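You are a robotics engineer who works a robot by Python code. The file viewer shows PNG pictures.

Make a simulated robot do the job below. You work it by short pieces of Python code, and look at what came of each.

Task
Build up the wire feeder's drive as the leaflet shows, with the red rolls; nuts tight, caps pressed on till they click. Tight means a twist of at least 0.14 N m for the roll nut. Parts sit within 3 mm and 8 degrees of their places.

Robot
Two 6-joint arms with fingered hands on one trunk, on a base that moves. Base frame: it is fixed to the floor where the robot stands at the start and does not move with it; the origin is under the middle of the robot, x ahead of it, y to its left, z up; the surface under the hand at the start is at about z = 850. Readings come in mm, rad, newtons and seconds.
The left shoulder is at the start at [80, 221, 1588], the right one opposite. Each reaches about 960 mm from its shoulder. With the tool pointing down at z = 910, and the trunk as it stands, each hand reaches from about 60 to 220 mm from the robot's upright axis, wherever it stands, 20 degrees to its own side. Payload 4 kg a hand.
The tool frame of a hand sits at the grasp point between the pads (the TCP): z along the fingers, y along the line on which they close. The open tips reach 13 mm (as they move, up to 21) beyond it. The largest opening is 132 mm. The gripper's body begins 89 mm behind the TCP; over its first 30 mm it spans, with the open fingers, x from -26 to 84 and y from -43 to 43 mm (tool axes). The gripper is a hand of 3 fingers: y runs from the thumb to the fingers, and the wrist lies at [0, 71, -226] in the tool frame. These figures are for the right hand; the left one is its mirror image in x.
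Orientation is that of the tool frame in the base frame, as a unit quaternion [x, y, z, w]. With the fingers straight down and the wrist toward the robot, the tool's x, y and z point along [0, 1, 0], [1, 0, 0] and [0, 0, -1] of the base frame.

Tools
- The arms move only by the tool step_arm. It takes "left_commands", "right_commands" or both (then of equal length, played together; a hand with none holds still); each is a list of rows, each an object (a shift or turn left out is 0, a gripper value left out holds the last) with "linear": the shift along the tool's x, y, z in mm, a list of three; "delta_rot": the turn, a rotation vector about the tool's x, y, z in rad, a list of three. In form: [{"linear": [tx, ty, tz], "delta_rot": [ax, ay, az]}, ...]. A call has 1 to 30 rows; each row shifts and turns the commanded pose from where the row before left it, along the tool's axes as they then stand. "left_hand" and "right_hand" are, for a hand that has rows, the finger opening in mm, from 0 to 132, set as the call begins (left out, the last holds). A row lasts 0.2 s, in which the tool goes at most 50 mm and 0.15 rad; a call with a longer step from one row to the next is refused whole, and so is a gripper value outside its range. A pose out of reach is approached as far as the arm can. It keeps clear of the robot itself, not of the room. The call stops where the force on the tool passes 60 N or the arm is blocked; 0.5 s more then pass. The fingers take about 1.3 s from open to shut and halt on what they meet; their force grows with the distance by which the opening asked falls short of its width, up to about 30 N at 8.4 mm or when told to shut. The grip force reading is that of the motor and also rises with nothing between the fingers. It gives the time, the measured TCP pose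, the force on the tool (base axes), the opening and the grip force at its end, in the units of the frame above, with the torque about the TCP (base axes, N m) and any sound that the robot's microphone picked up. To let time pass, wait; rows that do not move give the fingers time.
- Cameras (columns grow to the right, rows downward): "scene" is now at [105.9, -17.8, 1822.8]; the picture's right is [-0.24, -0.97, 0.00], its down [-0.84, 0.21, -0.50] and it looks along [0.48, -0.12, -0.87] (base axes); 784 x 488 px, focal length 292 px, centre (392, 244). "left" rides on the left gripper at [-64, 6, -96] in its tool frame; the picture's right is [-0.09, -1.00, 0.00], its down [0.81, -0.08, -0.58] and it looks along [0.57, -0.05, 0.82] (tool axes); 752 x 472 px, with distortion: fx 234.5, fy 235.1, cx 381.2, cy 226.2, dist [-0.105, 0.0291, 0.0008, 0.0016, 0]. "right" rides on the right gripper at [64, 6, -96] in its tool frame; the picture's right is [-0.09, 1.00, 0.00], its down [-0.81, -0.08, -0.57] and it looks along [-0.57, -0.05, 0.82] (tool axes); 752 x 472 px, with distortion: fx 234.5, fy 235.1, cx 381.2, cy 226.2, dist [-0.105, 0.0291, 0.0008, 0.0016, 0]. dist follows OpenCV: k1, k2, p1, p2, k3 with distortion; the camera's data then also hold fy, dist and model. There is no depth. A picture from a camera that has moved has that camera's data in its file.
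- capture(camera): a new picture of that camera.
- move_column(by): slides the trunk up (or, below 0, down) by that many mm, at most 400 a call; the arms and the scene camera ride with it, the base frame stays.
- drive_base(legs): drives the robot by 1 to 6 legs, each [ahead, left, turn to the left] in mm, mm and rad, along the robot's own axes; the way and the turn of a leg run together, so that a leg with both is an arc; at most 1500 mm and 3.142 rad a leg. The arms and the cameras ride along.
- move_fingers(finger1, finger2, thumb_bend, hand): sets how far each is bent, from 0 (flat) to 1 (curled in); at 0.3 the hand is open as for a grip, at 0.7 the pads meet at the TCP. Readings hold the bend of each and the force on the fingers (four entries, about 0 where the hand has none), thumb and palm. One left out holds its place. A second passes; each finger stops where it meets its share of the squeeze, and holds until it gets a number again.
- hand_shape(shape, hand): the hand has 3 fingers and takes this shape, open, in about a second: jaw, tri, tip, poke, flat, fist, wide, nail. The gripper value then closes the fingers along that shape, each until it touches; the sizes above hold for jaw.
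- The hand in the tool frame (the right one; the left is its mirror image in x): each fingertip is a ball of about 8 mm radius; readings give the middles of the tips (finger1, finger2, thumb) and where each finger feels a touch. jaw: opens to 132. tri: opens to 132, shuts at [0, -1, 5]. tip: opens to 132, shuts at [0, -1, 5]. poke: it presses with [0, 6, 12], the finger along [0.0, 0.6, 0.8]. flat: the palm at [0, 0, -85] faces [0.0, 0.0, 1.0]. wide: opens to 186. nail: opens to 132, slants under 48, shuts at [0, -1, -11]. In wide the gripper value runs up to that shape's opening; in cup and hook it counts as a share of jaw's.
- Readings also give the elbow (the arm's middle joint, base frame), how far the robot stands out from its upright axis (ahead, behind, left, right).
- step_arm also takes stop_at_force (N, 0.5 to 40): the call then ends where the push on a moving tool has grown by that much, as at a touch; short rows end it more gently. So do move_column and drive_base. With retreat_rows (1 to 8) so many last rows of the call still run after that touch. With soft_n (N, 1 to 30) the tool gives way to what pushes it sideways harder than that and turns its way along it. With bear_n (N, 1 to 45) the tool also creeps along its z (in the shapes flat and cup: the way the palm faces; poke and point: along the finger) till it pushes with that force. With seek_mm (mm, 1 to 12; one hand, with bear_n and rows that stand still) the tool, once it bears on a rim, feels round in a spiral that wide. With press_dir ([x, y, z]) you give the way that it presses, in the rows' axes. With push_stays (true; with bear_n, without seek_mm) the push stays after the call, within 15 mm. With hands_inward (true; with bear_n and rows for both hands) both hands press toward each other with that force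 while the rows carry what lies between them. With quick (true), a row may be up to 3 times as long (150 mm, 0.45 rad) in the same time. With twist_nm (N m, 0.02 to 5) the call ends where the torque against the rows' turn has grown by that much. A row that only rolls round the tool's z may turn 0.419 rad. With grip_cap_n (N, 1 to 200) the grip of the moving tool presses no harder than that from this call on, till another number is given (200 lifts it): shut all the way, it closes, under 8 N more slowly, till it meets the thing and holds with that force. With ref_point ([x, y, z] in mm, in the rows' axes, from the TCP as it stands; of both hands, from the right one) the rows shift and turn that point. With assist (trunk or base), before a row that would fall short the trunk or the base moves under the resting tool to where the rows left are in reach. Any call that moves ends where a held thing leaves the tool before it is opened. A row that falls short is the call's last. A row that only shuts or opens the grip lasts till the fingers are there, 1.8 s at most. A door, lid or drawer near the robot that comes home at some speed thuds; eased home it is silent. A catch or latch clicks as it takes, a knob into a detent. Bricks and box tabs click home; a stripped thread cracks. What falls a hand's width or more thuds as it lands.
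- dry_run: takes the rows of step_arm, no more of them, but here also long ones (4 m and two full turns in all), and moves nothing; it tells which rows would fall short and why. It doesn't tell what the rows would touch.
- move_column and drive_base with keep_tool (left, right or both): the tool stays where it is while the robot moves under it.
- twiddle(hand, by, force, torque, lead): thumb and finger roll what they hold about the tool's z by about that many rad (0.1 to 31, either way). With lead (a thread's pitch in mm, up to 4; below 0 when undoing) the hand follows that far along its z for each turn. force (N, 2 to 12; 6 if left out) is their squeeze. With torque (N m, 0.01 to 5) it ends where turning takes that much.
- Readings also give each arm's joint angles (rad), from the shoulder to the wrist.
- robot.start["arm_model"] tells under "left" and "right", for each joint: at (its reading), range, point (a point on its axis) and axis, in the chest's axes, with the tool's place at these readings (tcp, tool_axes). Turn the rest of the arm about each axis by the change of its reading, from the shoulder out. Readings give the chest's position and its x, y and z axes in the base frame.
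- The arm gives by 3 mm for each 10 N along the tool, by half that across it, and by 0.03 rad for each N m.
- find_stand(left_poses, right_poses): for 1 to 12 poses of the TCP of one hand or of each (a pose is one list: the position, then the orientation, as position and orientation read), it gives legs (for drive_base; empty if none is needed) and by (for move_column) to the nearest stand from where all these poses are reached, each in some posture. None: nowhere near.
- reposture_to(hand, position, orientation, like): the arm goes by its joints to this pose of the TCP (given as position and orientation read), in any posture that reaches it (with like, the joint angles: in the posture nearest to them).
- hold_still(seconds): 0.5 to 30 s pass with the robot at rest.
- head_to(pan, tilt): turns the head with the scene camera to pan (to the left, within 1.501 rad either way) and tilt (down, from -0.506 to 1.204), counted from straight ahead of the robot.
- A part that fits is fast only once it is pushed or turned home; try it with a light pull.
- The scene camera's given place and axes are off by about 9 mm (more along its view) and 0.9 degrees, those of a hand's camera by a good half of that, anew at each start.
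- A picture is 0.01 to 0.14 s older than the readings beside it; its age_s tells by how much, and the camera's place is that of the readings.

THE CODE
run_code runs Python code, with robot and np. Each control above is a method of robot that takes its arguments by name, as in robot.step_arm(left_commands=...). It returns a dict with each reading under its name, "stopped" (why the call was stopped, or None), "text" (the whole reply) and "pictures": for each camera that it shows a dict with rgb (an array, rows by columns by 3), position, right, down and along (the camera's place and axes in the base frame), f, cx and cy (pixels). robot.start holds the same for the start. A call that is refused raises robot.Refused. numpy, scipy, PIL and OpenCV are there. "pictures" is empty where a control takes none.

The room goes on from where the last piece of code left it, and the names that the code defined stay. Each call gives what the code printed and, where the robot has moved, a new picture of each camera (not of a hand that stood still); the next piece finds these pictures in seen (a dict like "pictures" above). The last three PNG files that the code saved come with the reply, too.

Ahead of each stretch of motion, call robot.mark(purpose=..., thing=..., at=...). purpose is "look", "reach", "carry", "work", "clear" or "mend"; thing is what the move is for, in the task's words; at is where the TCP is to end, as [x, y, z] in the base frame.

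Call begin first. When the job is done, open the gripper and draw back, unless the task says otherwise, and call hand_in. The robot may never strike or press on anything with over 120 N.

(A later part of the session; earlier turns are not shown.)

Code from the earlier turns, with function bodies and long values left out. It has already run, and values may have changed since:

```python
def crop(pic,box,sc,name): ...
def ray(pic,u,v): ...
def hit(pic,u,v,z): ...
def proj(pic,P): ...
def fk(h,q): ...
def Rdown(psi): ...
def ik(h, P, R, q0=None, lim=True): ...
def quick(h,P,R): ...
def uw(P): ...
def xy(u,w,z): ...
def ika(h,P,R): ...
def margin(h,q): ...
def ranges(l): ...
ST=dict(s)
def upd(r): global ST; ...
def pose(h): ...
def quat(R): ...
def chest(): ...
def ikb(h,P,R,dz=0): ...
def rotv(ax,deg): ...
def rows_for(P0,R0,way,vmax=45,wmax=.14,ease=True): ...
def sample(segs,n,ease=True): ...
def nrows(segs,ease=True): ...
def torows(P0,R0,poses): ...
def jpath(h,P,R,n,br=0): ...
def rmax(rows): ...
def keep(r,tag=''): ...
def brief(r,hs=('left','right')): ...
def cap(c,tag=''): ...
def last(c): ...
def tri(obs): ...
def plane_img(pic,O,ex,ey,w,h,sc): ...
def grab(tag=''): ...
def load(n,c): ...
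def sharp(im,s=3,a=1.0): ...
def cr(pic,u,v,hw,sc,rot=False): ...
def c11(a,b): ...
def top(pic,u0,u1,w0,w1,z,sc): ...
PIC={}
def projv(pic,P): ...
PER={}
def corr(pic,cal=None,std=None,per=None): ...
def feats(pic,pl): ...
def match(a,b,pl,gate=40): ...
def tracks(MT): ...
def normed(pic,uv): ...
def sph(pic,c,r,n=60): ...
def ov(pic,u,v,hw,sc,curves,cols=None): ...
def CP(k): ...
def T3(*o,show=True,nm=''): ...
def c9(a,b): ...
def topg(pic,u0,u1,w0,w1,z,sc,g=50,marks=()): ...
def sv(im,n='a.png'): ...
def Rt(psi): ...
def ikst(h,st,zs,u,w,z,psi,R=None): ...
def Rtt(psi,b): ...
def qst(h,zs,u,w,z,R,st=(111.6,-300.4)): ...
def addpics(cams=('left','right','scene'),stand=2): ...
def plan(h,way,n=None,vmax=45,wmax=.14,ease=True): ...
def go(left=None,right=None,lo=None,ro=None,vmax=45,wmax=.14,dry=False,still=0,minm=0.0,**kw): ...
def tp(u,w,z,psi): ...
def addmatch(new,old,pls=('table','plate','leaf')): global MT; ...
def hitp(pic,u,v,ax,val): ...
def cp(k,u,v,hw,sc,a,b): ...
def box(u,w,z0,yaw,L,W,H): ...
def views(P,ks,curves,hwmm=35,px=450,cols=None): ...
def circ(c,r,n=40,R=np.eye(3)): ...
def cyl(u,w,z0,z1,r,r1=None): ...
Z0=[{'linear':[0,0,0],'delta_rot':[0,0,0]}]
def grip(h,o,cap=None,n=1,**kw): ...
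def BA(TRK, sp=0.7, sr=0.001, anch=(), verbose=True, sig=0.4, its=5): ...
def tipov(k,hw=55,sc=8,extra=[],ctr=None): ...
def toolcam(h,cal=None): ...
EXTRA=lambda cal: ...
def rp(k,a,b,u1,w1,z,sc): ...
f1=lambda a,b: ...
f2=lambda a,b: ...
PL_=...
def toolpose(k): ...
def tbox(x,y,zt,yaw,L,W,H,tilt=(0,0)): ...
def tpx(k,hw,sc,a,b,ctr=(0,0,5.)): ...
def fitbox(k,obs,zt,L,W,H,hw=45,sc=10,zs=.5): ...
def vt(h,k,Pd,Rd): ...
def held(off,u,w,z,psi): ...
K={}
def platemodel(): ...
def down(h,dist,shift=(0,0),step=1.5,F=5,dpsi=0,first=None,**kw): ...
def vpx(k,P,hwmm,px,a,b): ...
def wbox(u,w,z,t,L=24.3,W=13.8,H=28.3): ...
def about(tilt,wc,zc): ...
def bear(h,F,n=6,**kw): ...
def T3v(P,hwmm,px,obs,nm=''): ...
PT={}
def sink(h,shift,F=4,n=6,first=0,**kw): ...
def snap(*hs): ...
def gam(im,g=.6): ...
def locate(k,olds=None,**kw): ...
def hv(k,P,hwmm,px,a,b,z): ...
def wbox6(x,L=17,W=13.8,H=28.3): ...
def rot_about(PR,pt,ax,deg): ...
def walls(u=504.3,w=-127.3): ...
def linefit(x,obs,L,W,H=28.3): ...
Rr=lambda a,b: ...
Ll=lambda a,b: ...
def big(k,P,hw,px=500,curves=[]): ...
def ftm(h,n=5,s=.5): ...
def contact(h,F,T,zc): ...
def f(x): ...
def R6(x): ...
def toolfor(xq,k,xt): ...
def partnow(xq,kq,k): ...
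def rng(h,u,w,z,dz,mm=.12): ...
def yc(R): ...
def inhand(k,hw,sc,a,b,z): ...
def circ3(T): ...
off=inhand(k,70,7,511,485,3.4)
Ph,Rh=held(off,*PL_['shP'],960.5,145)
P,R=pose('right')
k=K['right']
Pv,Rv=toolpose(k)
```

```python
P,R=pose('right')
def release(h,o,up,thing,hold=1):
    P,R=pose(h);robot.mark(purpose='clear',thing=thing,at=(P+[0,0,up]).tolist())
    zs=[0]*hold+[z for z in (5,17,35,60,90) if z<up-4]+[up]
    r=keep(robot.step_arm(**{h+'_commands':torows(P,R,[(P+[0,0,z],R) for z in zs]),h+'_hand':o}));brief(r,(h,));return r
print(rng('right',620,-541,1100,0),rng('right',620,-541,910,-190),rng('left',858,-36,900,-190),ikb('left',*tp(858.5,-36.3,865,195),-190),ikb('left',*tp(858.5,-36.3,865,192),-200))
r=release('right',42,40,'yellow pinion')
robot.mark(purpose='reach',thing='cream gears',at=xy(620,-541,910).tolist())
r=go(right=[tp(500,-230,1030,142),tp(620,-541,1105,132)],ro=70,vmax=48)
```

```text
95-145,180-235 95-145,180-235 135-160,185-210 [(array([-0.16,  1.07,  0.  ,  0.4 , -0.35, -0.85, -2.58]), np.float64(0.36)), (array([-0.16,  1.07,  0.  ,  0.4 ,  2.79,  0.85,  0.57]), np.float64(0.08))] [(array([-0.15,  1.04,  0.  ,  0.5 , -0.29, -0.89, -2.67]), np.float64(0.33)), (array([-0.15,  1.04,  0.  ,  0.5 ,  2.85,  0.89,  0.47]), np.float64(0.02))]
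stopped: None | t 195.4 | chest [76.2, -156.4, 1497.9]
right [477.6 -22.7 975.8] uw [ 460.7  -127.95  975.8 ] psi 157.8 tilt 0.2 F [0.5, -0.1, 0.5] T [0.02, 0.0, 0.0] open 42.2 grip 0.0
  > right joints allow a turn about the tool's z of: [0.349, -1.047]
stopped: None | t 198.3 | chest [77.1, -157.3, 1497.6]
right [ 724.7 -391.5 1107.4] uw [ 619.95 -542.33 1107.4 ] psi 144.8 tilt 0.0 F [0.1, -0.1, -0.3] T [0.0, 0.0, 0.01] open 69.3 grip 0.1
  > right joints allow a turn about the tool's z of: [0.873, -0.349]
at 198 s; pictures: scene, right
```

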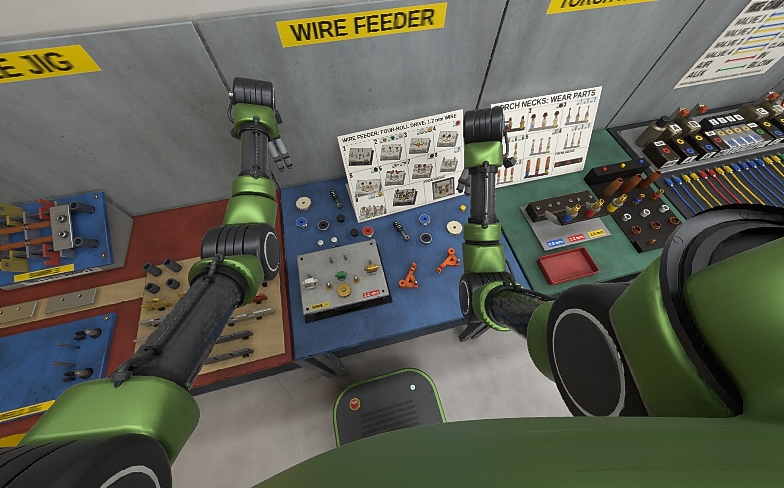

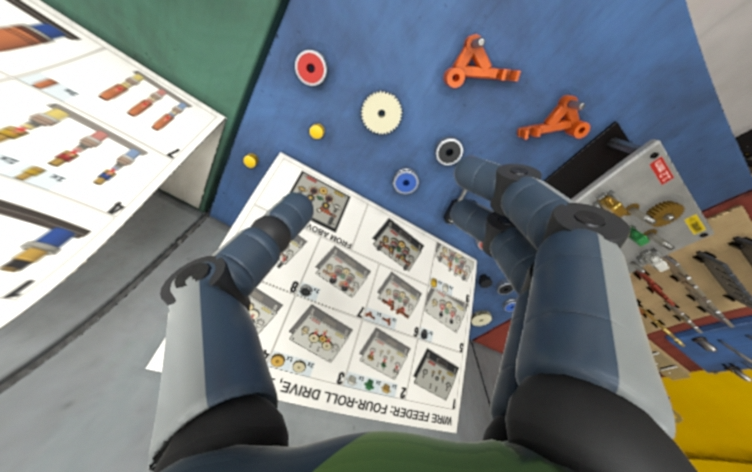

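```python
snap('right');kr_hi=K['right']
print(uw(ST['right_elbow']),uw(ST['left_elbow']))
assert ST['right_elbow'][2]-190>930
robot.mark(purpose='reach',thing='cream gears',at=xy(830,-32,929).tolist())
r=keep(robot.move_column(by=-190));brief(r)
snap('right','left')
PgR=xy(*PT['gearR'][:2],860);PgL=xy(*PT['gearL'][:2],860)
sv(np.hstack([big(K['left'],PgL,45,800,cyl(*PT['gearL'][:2],851.5,863,27.5)),big(K['right'],PgR,45,800,cyl(*PT['gearR'][:2],851.5,863,27.5))]))
```

```text
r164 n 242 med 0.09 corr [ 0.19  0.15 -0.4 ] sd [0.33 0.32 0.3 ] | tool [ 619.2  -540.71 1107.18] psi 132.0 z-axis [0.01 0.11]
[ 276.63 -426.28 1160.7 ] [ 421.      5.57 1287.1 ]
stopped: None | t 201.3 | chest [77.9, -158.7, 1308.9]
left [817.3 151.6 930.9] uw [830.58 -33.24 930.9 ] psi -152.4 tilt 0.3 F [0.0, 1.1, 0.1] T [0.02, -0.04, -0.03] open 68.3 grip 0.0
right [ 725.  -390.9  918.1] uw [ 620.38 -541.81  918.1 ] psi 144.8 tilt 0.0 F [-0.8, -0.1, -0.4] T [-0.02, -0.01, 0.04] open 69.3 grip 0.1
r165 n 196 med 0.11 corr [-0.53  0.92 -0.73] sd [0.21 0.21 0.24] | tool [ 619.28 -539.8   917.82] psi 132.1 z-axis [0.01 0.06]
l165 n 48 med 0.1 corr [-0.43  0.79 -0.58] sd [0.33 0.31 0.45] | tool [830.19 -32.63 931.04] psi 194.8 z-axis [ 0.02 -0.38]
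at 201 s; pictures: scene, right, left, a.png
```

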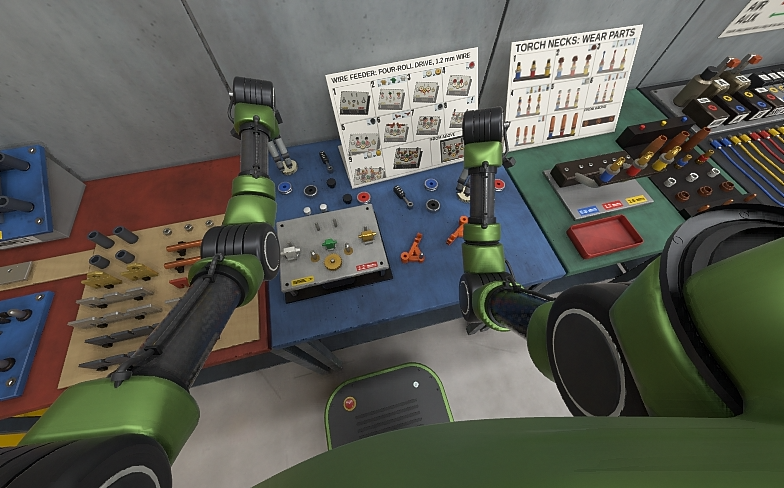

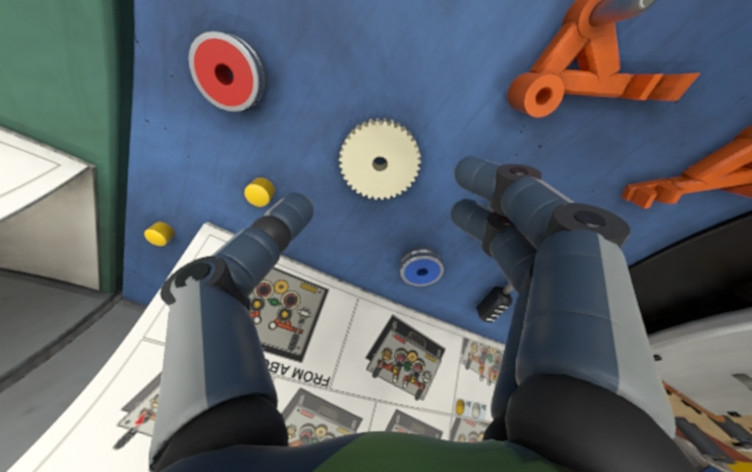

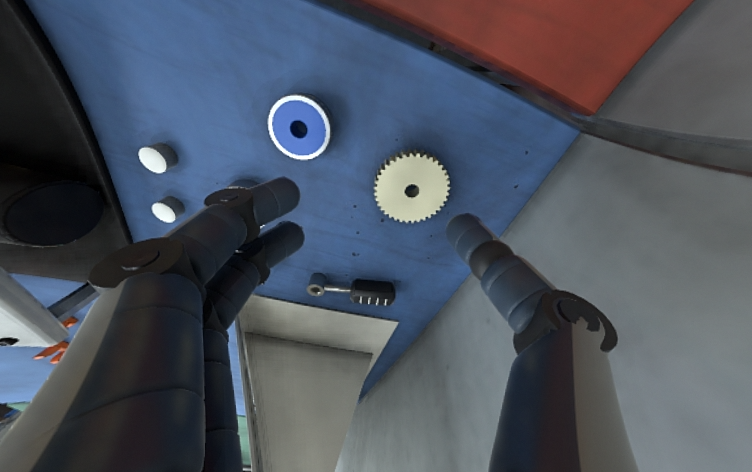

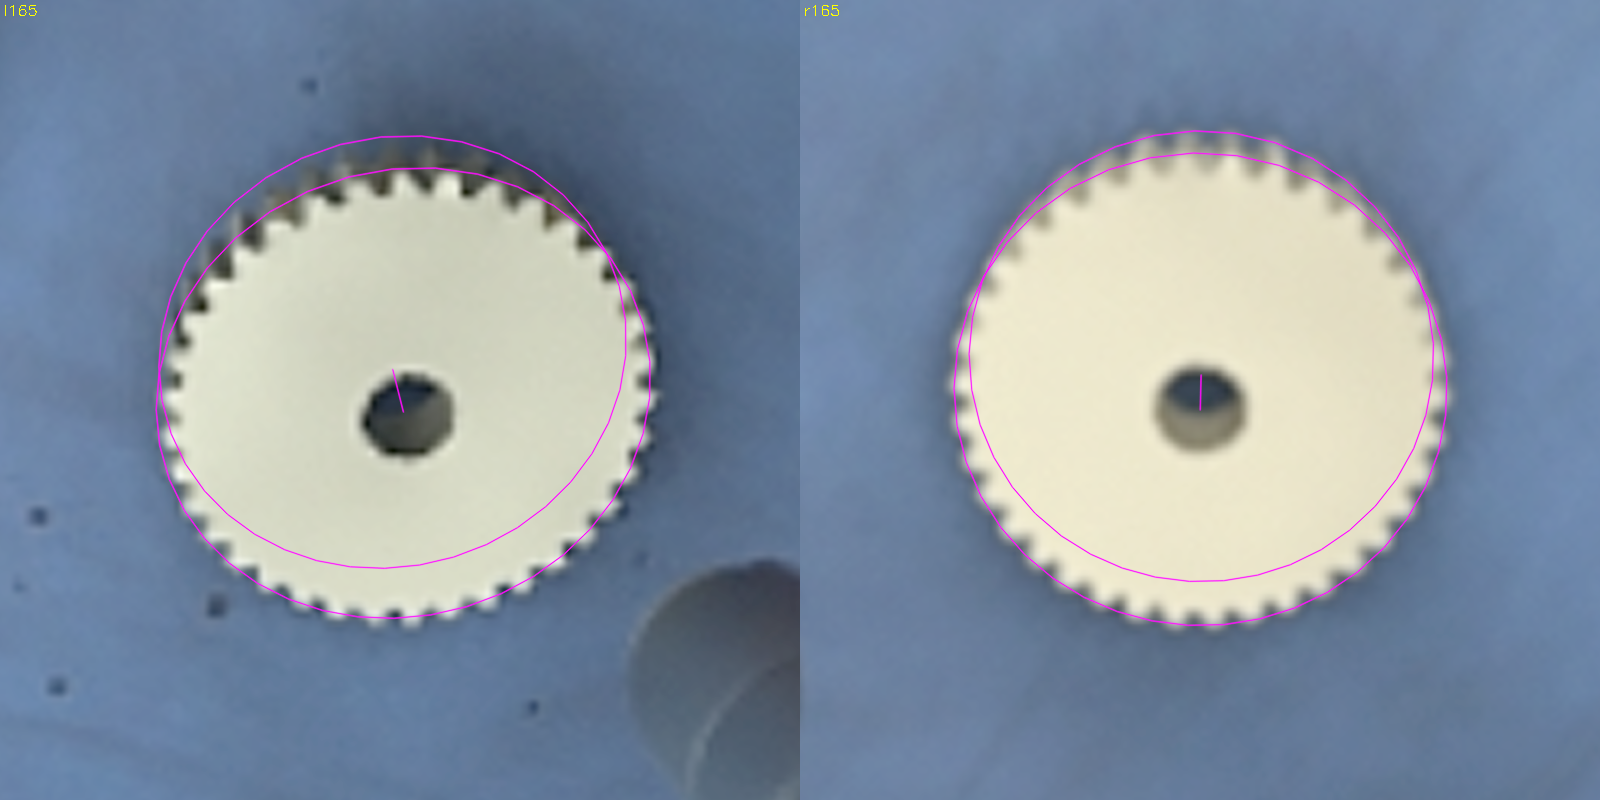

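```python
cL=hv(K['left'],PgL,45,800,408,416,863);cR=hv(K['right'],PgR,45,800,1201,409,863);print(cL,cR)
tL=vt('left',K['left'],*held((0,yc(26)),cL[0],cL[1],865.0,195));tR=vt('right',K['right'],*held((0,yc(26)),cR[0],cR[1],865.0,132))
robot.mark(purpose='reach',thing='cream gears',at=tR[0].tolist())
r=go(left=[(tL[0]+xy(-3,0,28),tL[1]),tL],right=[(tR[0]+[0,0,25],tR[1]),tR],vmax=20)
snap('right','left')
r=keep(robot.step_arm(left_commands=Z0*2,right_commands=Z0*2,left_hand=0,right_hand=0,grip_cap_n=25));brief(r)
snap('right','left')
for h in('left','right'):print(ST[h+'_touch'],circ3(ST[h+'_touch']) if len(ST[h+'_touch'])==3 else '')
sv(np.hstack([gam(tipov(K[h],80,5,extra=[circ([0,1.5,2.2],27.5),circ([0,1.5,2.2],5.2)]),.7) for h in('left','right')]))
```

```text
[859.29 -36.53 863.  ] [ 620.   -541.37  863.  ]
stopped: None | t 203.0 | chest [77.9, -158.8, 1308.9]
left [846.8 155.4 864.2] uw [860.19 -36.07 864.2 ] psi -152.4 tilt 0.2 F [-0.1, -0.3, 1.6] T [-0.04, 0.04, 0.03] open 68.4 grip 0.1
right [ 725.5 -392.9  864.4] uw [ 620.42 -543.87  864.4 ] psi 144.8 tilt 0.0 F [-0.3, 0.8, 0.6] T [0.02, 0.0, -0.02] open 69.5 grip 0.1
  > left joints allow a turn about the tool's z of: [0.175, 0.0]
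  > right joints allow a turn about the tool's z of: [1.047, -0.349]
r166 n 125 med 0.13 corr [-0.92 -0.02 -0.67] sd [0.22 0.22 0.26] | tool [ 620.44 -542.74  864.52] psi 132.1 z-axis [0.04 0.08]
l166 n 15 med 0.13 corr [ 0.2  -0.8   0.07] sd [0.42 0.5  0.73] | tool [861.59 -37.09 864.89] psi 194.8 z-axis [-0.12  0.13]
stopped: None | t 204.8 | chest [78.1, -158.9, 1308.9]
left [845.6 155.4 864.7] uw [859.01 -35.8  864.7 ] psi -152.4 tilt 0.3 F [-0.3, -1.4, 2.4] T [-0.04, 0.08, -0.03] open 45.6 grip 24.8
right [ 725.8 -392.9  864.3] uw [ 620.72 -543.94  864.3 ] psi 144.8 tilt 0.0 F [-0.5, 1.1, 0.1] T [0.0, -0.01, 0.01] open 46.0 grip 24.7
  > left joints allow a turn about the tool's z of: [0.175, 0.0]
  > right joints allow a turn about the tool's z of: [1.047, -0.349]
r167 n 101 med 0.12 corr [-0.97  0.08 -0.66] sd [0.32 0.27 0.27] | tool [ 620.64 -542.74  864.42] psi 132.0 z-axis [0.05 0.05]
l167 n 13 med 0.11 corr [-0.08  0.74 -0.02] sd [0.4  0.24 0.73] | tool [859.79 -36.98 865.68] psi 194.9 z-axis [-0.24  0.11]
[[-11.1, 25.6, 6.1], [10.2, 24.7, 5.9], [-0.8, -24.2, 2.6]] (array([-1.44,  1.63]), np.float64(25.840041578078072))
[[10.1, 24.8, 4.9], [-11.4, 25.9, 4.9], [-0.6, -23.9, 2.9]] (array([-1.85,  1.9 ]), np.float64(25.83030281951898))
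at 205 s; pictures: scene, right, left, a.png
```

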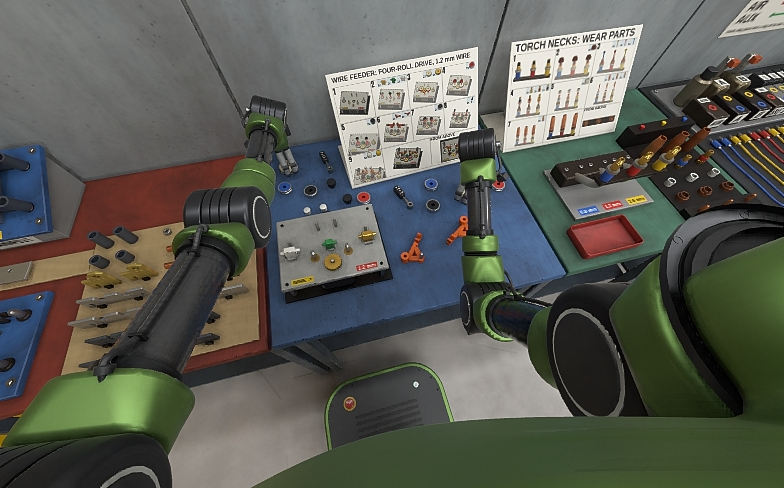

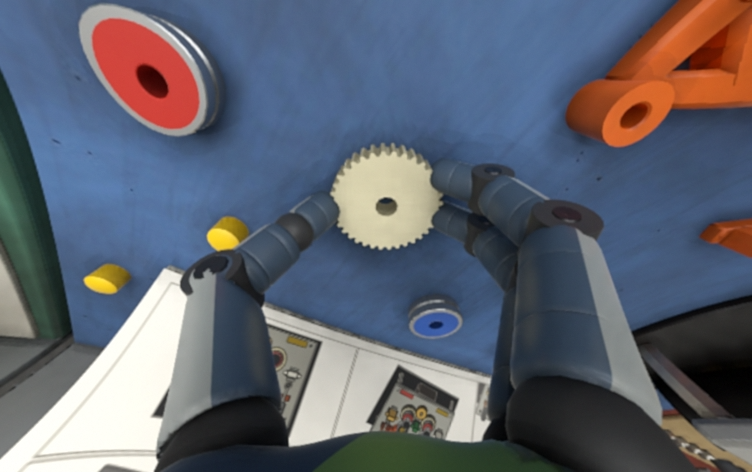

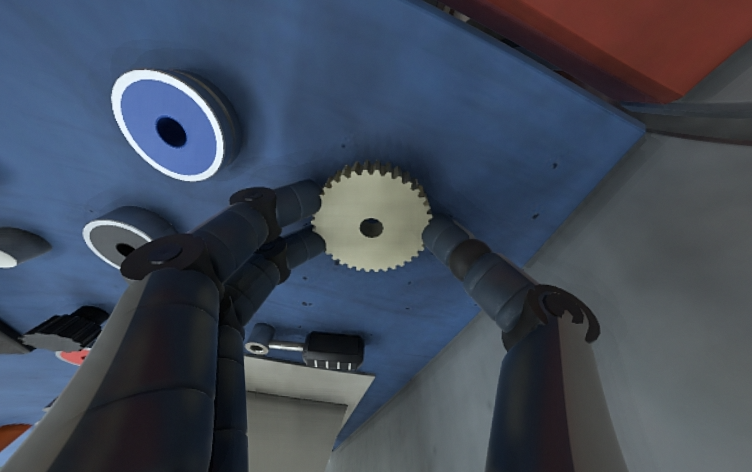

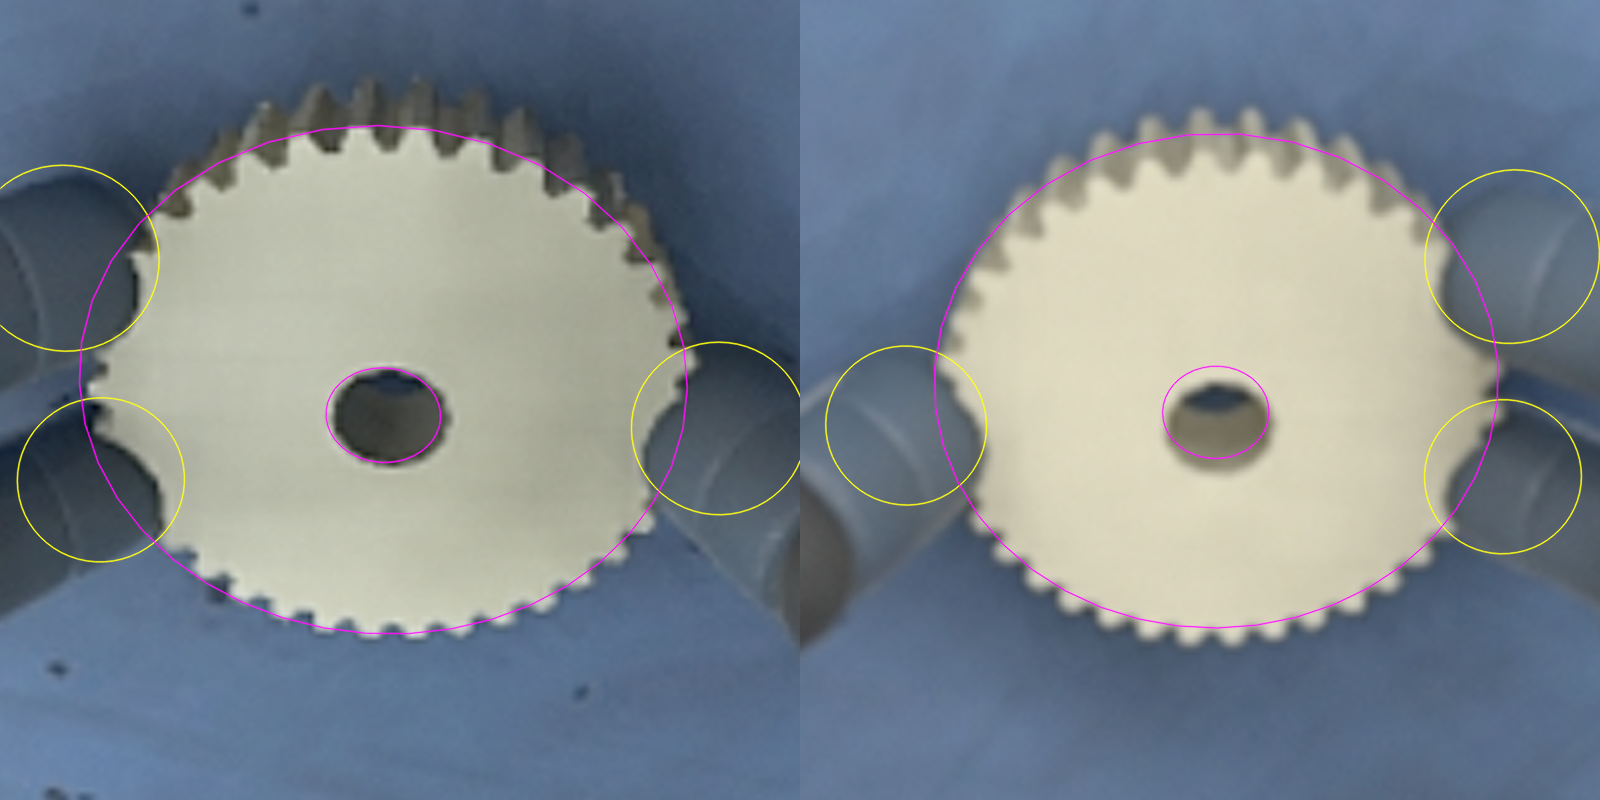

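```python
offR=inhand(K['right'],80,5,420,427,1.2);offL=inhand(K['left'],80,5,390,417,1.5);print(offR,offL)
robot.mark(purpose='carry',thing='cream gears',at=xy(620,-542,995).tolist())
r=keep(robot.move_column(by=130));brief(r)
Ph,Rh=held(offR,*PL_['shR'],974.5,185)
robot.mark(purpose='carry',thing='right cream gear',at=Ph.tolist())
r=go(right=[(Ph+xy(6,-25,16),Rt(182)),(Ph,Rh)],left=[tp(640,0,1000,190)])
snap('right');k=K['right']
Pv,Rv=toolpose(k);print(uw(Pv+Rv@offR),PL_['shR'])
sv(np.hstack([gam(tipov(k,80,5,extra=[circ(offR,27.5),circ(offR,5.2)]),.7),big(k,xy(*PL_['shR'],955),55,800,platemodel())]))
```

```text
[-1.03  1.86  1.2 ] [-0.43  0.85  1.5 ]
stopped: None | t 207.1 | chest [78.0, -158.4, 1438.6]
left [847.7 155.7 991.8] uw [861.13 -35.98 991.8 ] psi -152.4 tilt 0.2 F [0.3, -0.2, 0.2] T [-0.02, 0.04, 0.02] open 45.4 grip 25.1
right [ 725.9 -392.3  993. ] uw [ 620.95 -543.37  993.  ] psi 144.8 tilt 0.0 F [1.1, -0.3, 0.2] T [-0.01, -0.01, 0.02] open 46.0 grip 25.0
stopped: None | t 209.9 | chest [75.7, -157.1, 1437.9]
left [ 622.8  141.7 1001. ] uw [ 638.72    0.2  1001.  ] psi -156.7 tilt 0.2 F [-0.4, -0.3, -1.3] T [-0.01, -0.02, -0.03] open 45.4 grip 24.6
right [511.9 -57.1 973.2] uw [ 486.53 -169.09  973.2 ] psi -162.3 tilt 0.2 F [-0.1, -0.9, -1.1] T [-0.01, -0.02, 0.01] open 46.1 grip 24.9
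  > left joints allow a turn about the tool's z of: [0.0, -1.222]
  > right joints allow a turn about the tool's z of: [1.047, -0.175]
r168 n 203 med 0.14 corr [ 0.32 -0.36  0.08] sd [0.17 0.1  0.16] | tool [ 486.33 -167.84  973.77] psi 184.8 z-axis [-0.18 -0.18]
[ 484.38 -166.97  972.58] (483.5, -167.4)
at 210 s; pictures: scene, right, left, a.png
```

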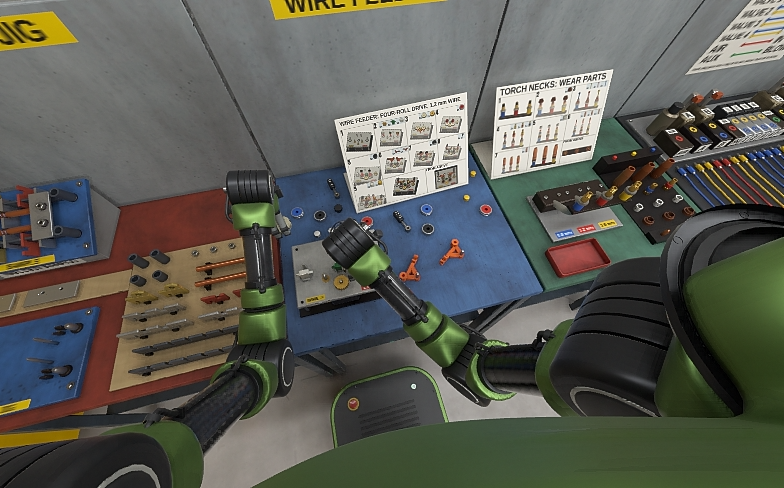

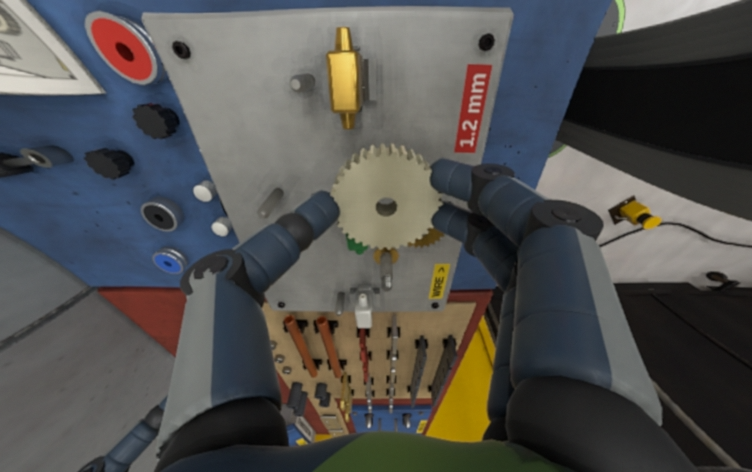

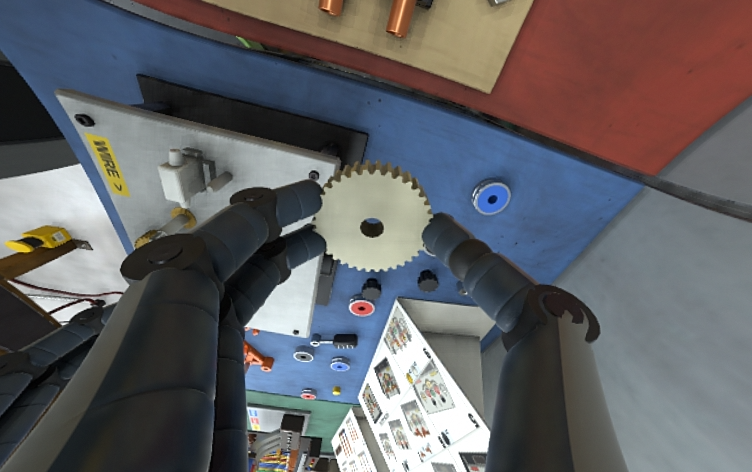

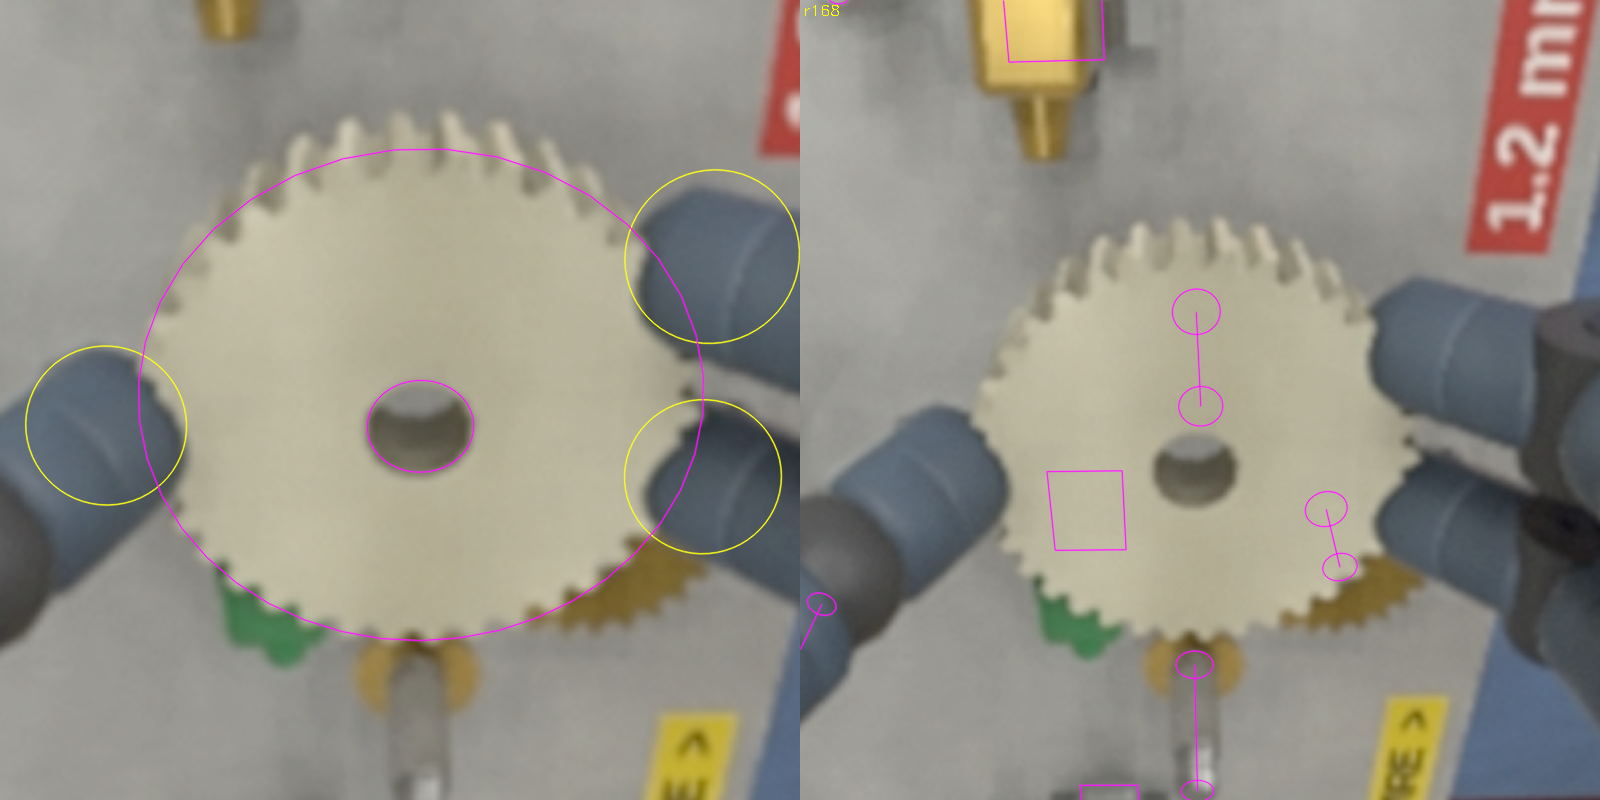

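```python
robot.mark(purpose='carry',thing='right cream gear',at=(Ph-[0,0,39]).tolist())
r=sink('right',(-1.0,-0.3),F=5,n=15,first=2,soft_n=1)
snap('right');k=K['right']
Pv,Rv=toolpose(k);print(uw(Pv+Rv@offR),PL_['shR'])
sv(np.hstack([gam(tipov(k,80,5,extra=[circ(offR,27.5),circ(offR,5.2)]),.7),big(k,xy(*PL_['shR'],945),55,800,platemodel())]))
```

```text
stopped: None | t 213.6 | chest [75.5, -157.1, 1437.9]
right [510.1 -57.6 940.5] uw [ 484.66 -169.18  940.5 ] psi -162.3 tilt 0.2 F [0.9, -1.1, -0.2] T [0.0, -0.02, 0.0] open 45.7 grip 24.8
  > right joints allow a turn about the tool's z of: [1.047, -0.349]
  sank 32.700000000000045 ff [10.9, 12.3, 0.0, 0.0, 22.9, 0.1]
r169 n 170 med 0.13 corr [ 0.48 -0.59 -0.97] sd [0.14 0.09 0.15] | tool [ 485.   -168.01  941.02] psi 184.8 z-axis [-0.25 -0.08]
[ 483.05 -167.15  939.83] (483.5, -167.4)
at 214 s; pictures: scene, right, a.png
```

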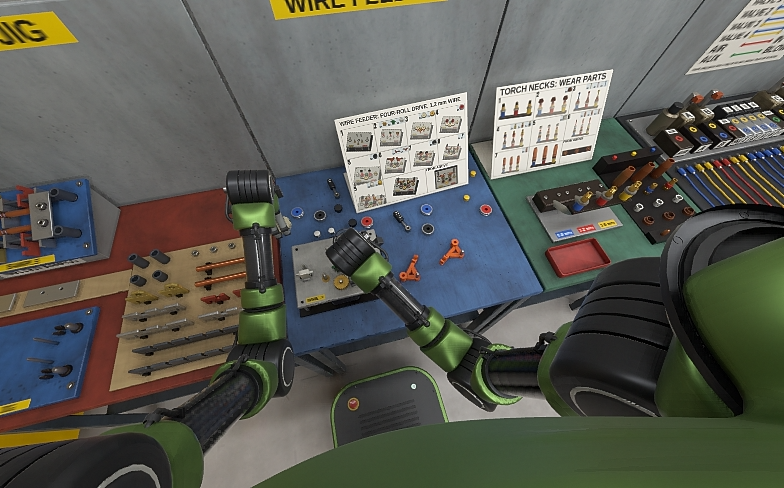

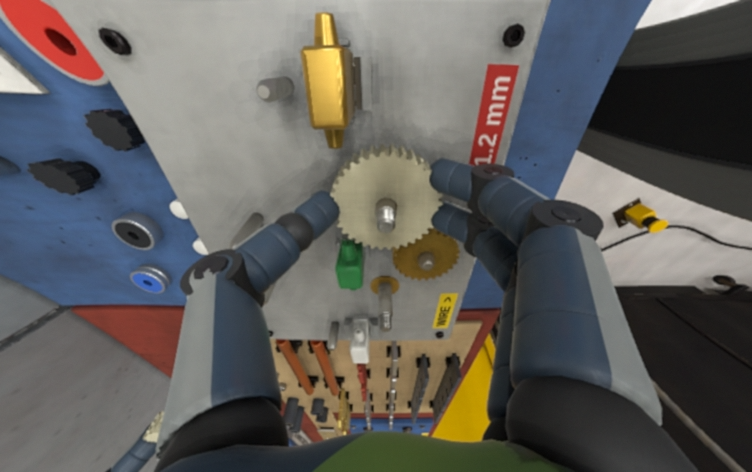

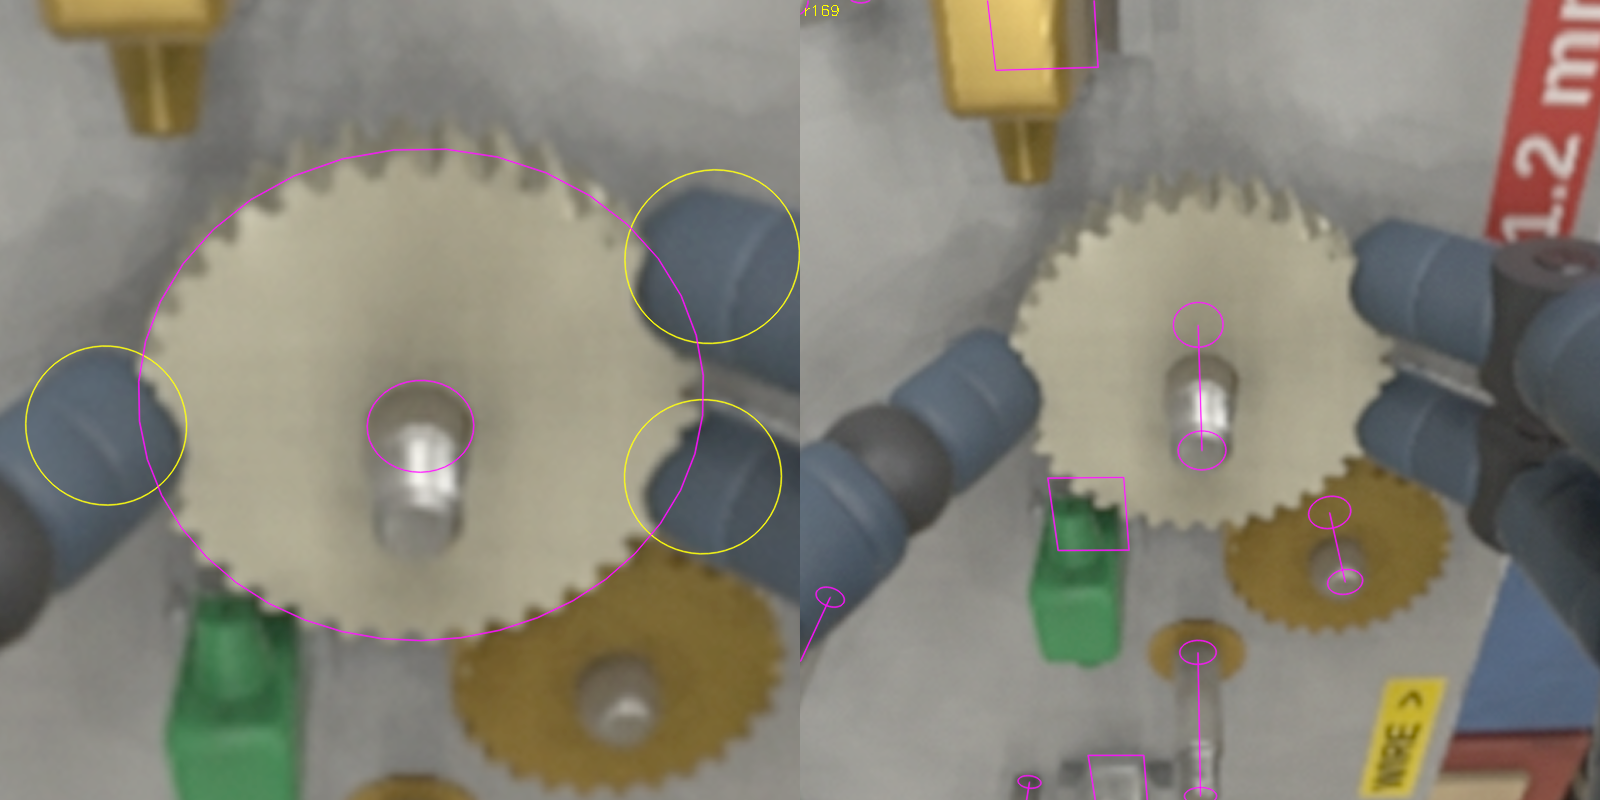

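```python
r=sink('right',(0.2,0),F=5,n=5,first=4,soft_n=1)
snap('right');k=K['right']
Pv,Rv=toolpose(k);print(uw(Pv+Rv@offR),PL_['shR'])
sv(np.hstack([gam(tipov(k,80,5,extra=[circ(offR,27.5),circ(offR,5.2)]),.7),big(k,xy(*PL_['shR'],945),55,800,platemodel())]))
```

```text
stopped: None | t 215.1 | chest [74.1, -158.3, 1438.2]
right [510.4 -57.  934.5] uw [ 485.09 -168.66  934.5 ] psi -162.3 tilt 0.2 F [-0.2, -1.2, 4.8] T [0.0, 0.06, 0.01] open 45.7 grip 24.8
  > right joints allow a turn about the tool's z of: [1.222, -0.349]
  sank 6.0 ff [12.0, 12.8, 0.0, 0.0, 23.4, 0.1]
r170 n 150 med 0.14 corr [-0.76 -1.12 -0.01] sd [0.15 0.09 0.17] | tool [ 485.   -168.14  934.77] psi 184.8 z-axis [-0.26 -0.01]
[ 483.05 -167.27  933.58] (483.5, -167.4)
at 215 s; pictures: scene, right, a.png
```

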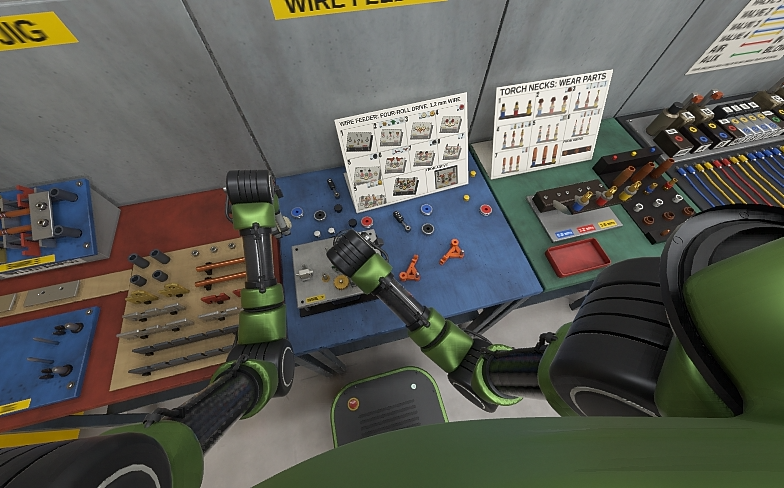

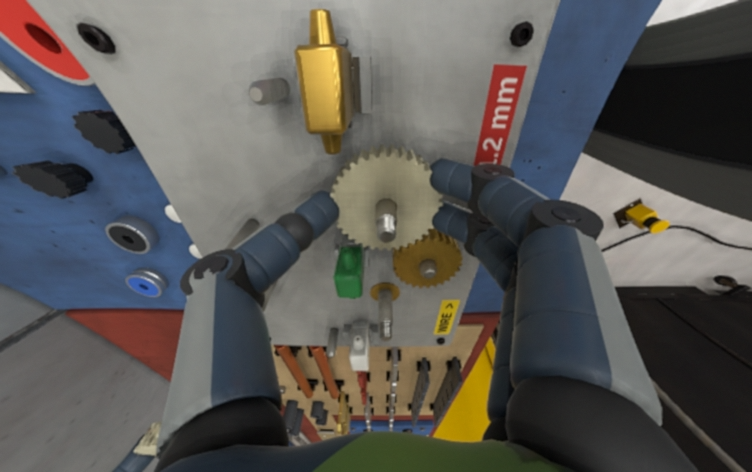

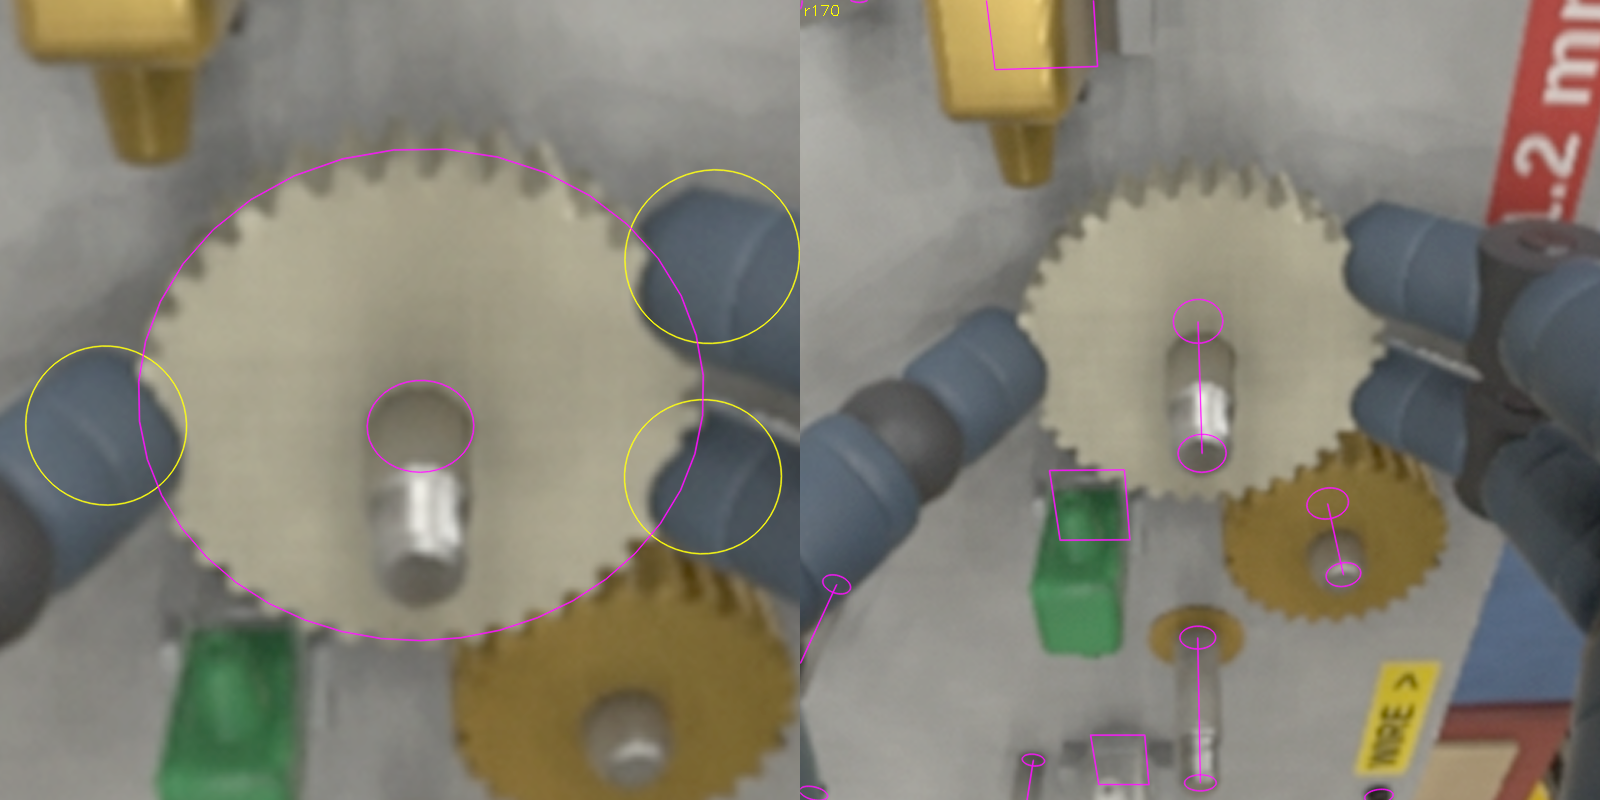

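```python
PrB=xy(630,-644,860);PrA=xy(679,-241,860)
a=np.hstack([big(k_,PrB,32,500) for k_ in('r164','r165','r167')])
def best(P,n=3,cam=None,maxa=60):
    c=[]
    for k_ in PIC:
        if PIC[k_]['cam']=='scene' or k_ not in PER or k_=='lt':continue
        if cam and PIC[k_]['cam']!=cam: continue
        p=CP(k_);d=P-p['position'];ang=np.degrees(np.arccos(d@p['along']/np.linalg.norm(d)))
        if ang>maxa:continue
        u,v=projv(p,P)[0]
        if 15<u<737 and 15<v<420:c.append((round(np.linalg.norm(d)),k_,round(u),round(v)))
    return sorted(c)[:n]
print(best(PrA,14))
b=np.hstack([big(k_,PrA,32,500) for k_ in('r168','r149','l168')if k_ in PIC])
sv(np.vstack([a,np.pad(b,((0,0),(0,1500-b.shape[1]),(0,0)))]))
```

```text
[(146, 'r104', 490, 212), (158, 'r102', 478, 202), (195, 'r101', 460, 171), (204, 'r160', 266, 307), (227, 'r159', 280, 273), (247, 'r152', 115, 27), (247, 'r153', 115, 27), (260, 'r170', 59, 42), (261, 'r107', 172, 145), (264, 'r169', 74, 45), (266, 'r106', 179, 139), (282, 'r105', 198, 141), (286, 'r168', 133, 53), (289, 'r108', 201, 132)]
at 215 s; pictures: a.png
```

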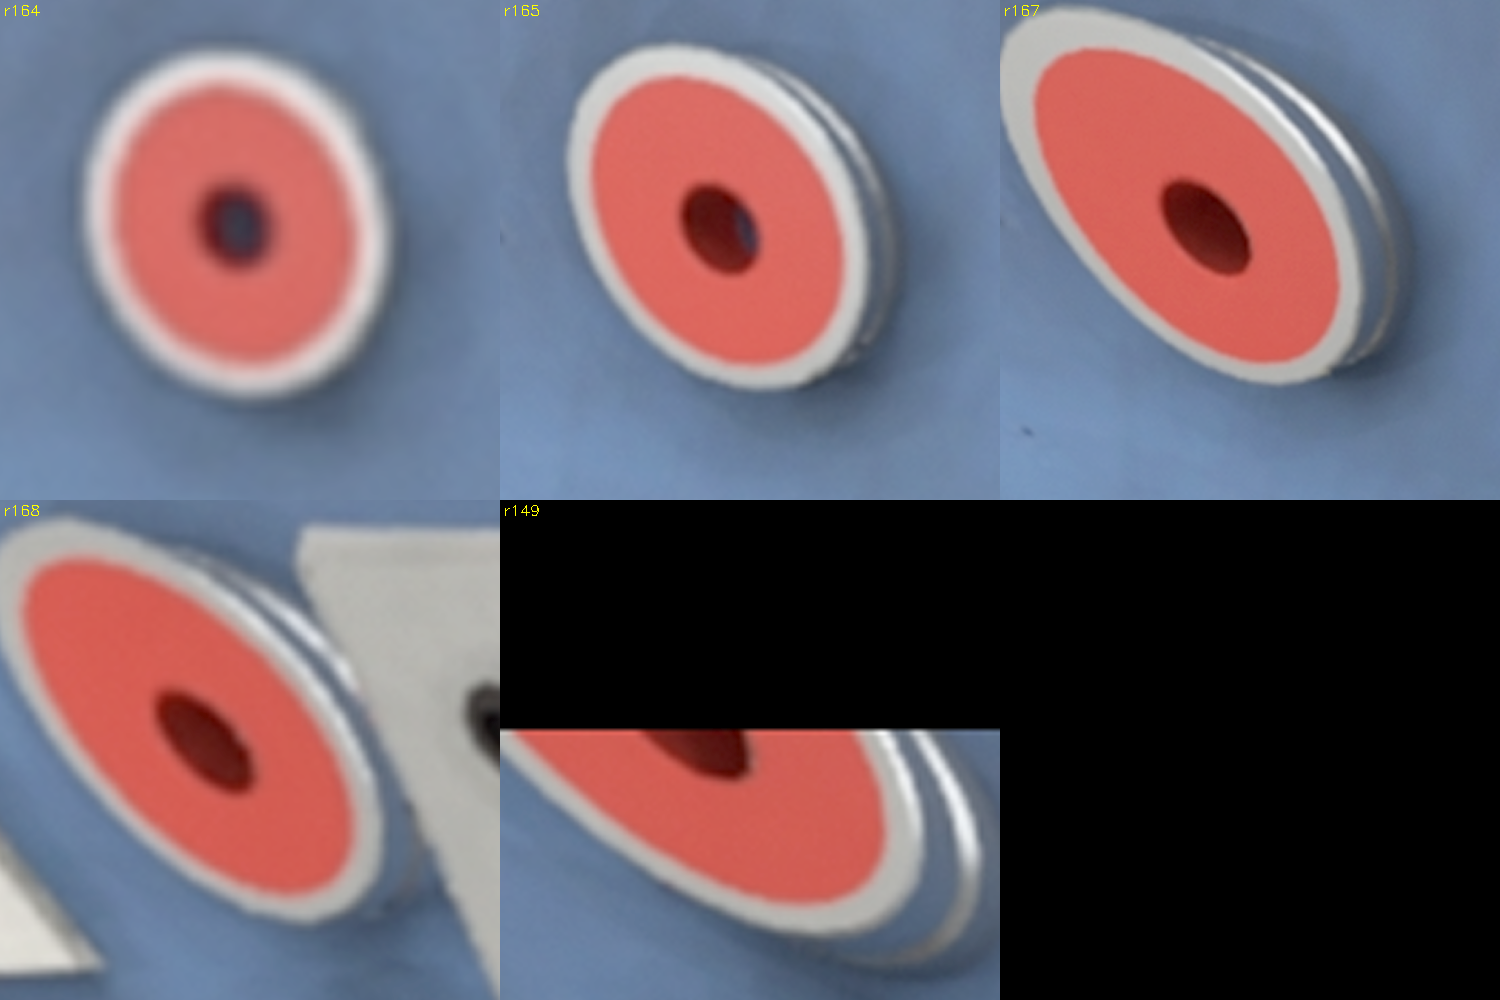

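```python
PT['redB']=T3v(PrB,32,500,[('r164',236,225),('r165',721,229),('r167',1206,227)],'redB')
PnA=xy(754,-156,865);PnB=xy(683,-193,865)
print(best(PnA,10),best(PnB,10))
a=np.hstack([big(k_,PrA,32,450) for k_ in('r101','r104','r105','r168')])
b=np.hstack([big(k_,PnB,25,450) for k_ in('r101','r104','r153','r168')])
c=np.hstack([big(k_,PnA,25,450) for k_ in('r101','l117','r153','l167')])
sv(np.vstack([a,b,c]))
```

```text
redB [ 627.71 -645.88  865.2 ] [0.12, 0.18, 0.06]
[(216, 'l166', 167, 321), (216, 'l167', 171, 320), (229, 'r104', 614, 271), (230, 'l106', 145, 297), (230, 'l108', 146, 295), (237, 'r102', 596, 257), (244, 'l165', 254, 268), (256, 'l105', 193, 245), (261, 'r101', 564, 222), (278, 'r150', 53, 149)] [(164, 'r104', 579, 201), (174, 'r102', 559, 191), (207, 'r101', 525, 161), (234, 'r150', 156, 96), (234, 'r151', 167, 87), (235, 'r160', 292, 345), (239, 'r152', 165, 115), (239, 'r153', 165, 114), (247, 'r157', 85, 87), (251, 'r155', 101, 84)]
at 215 s; pictures: a.png
```

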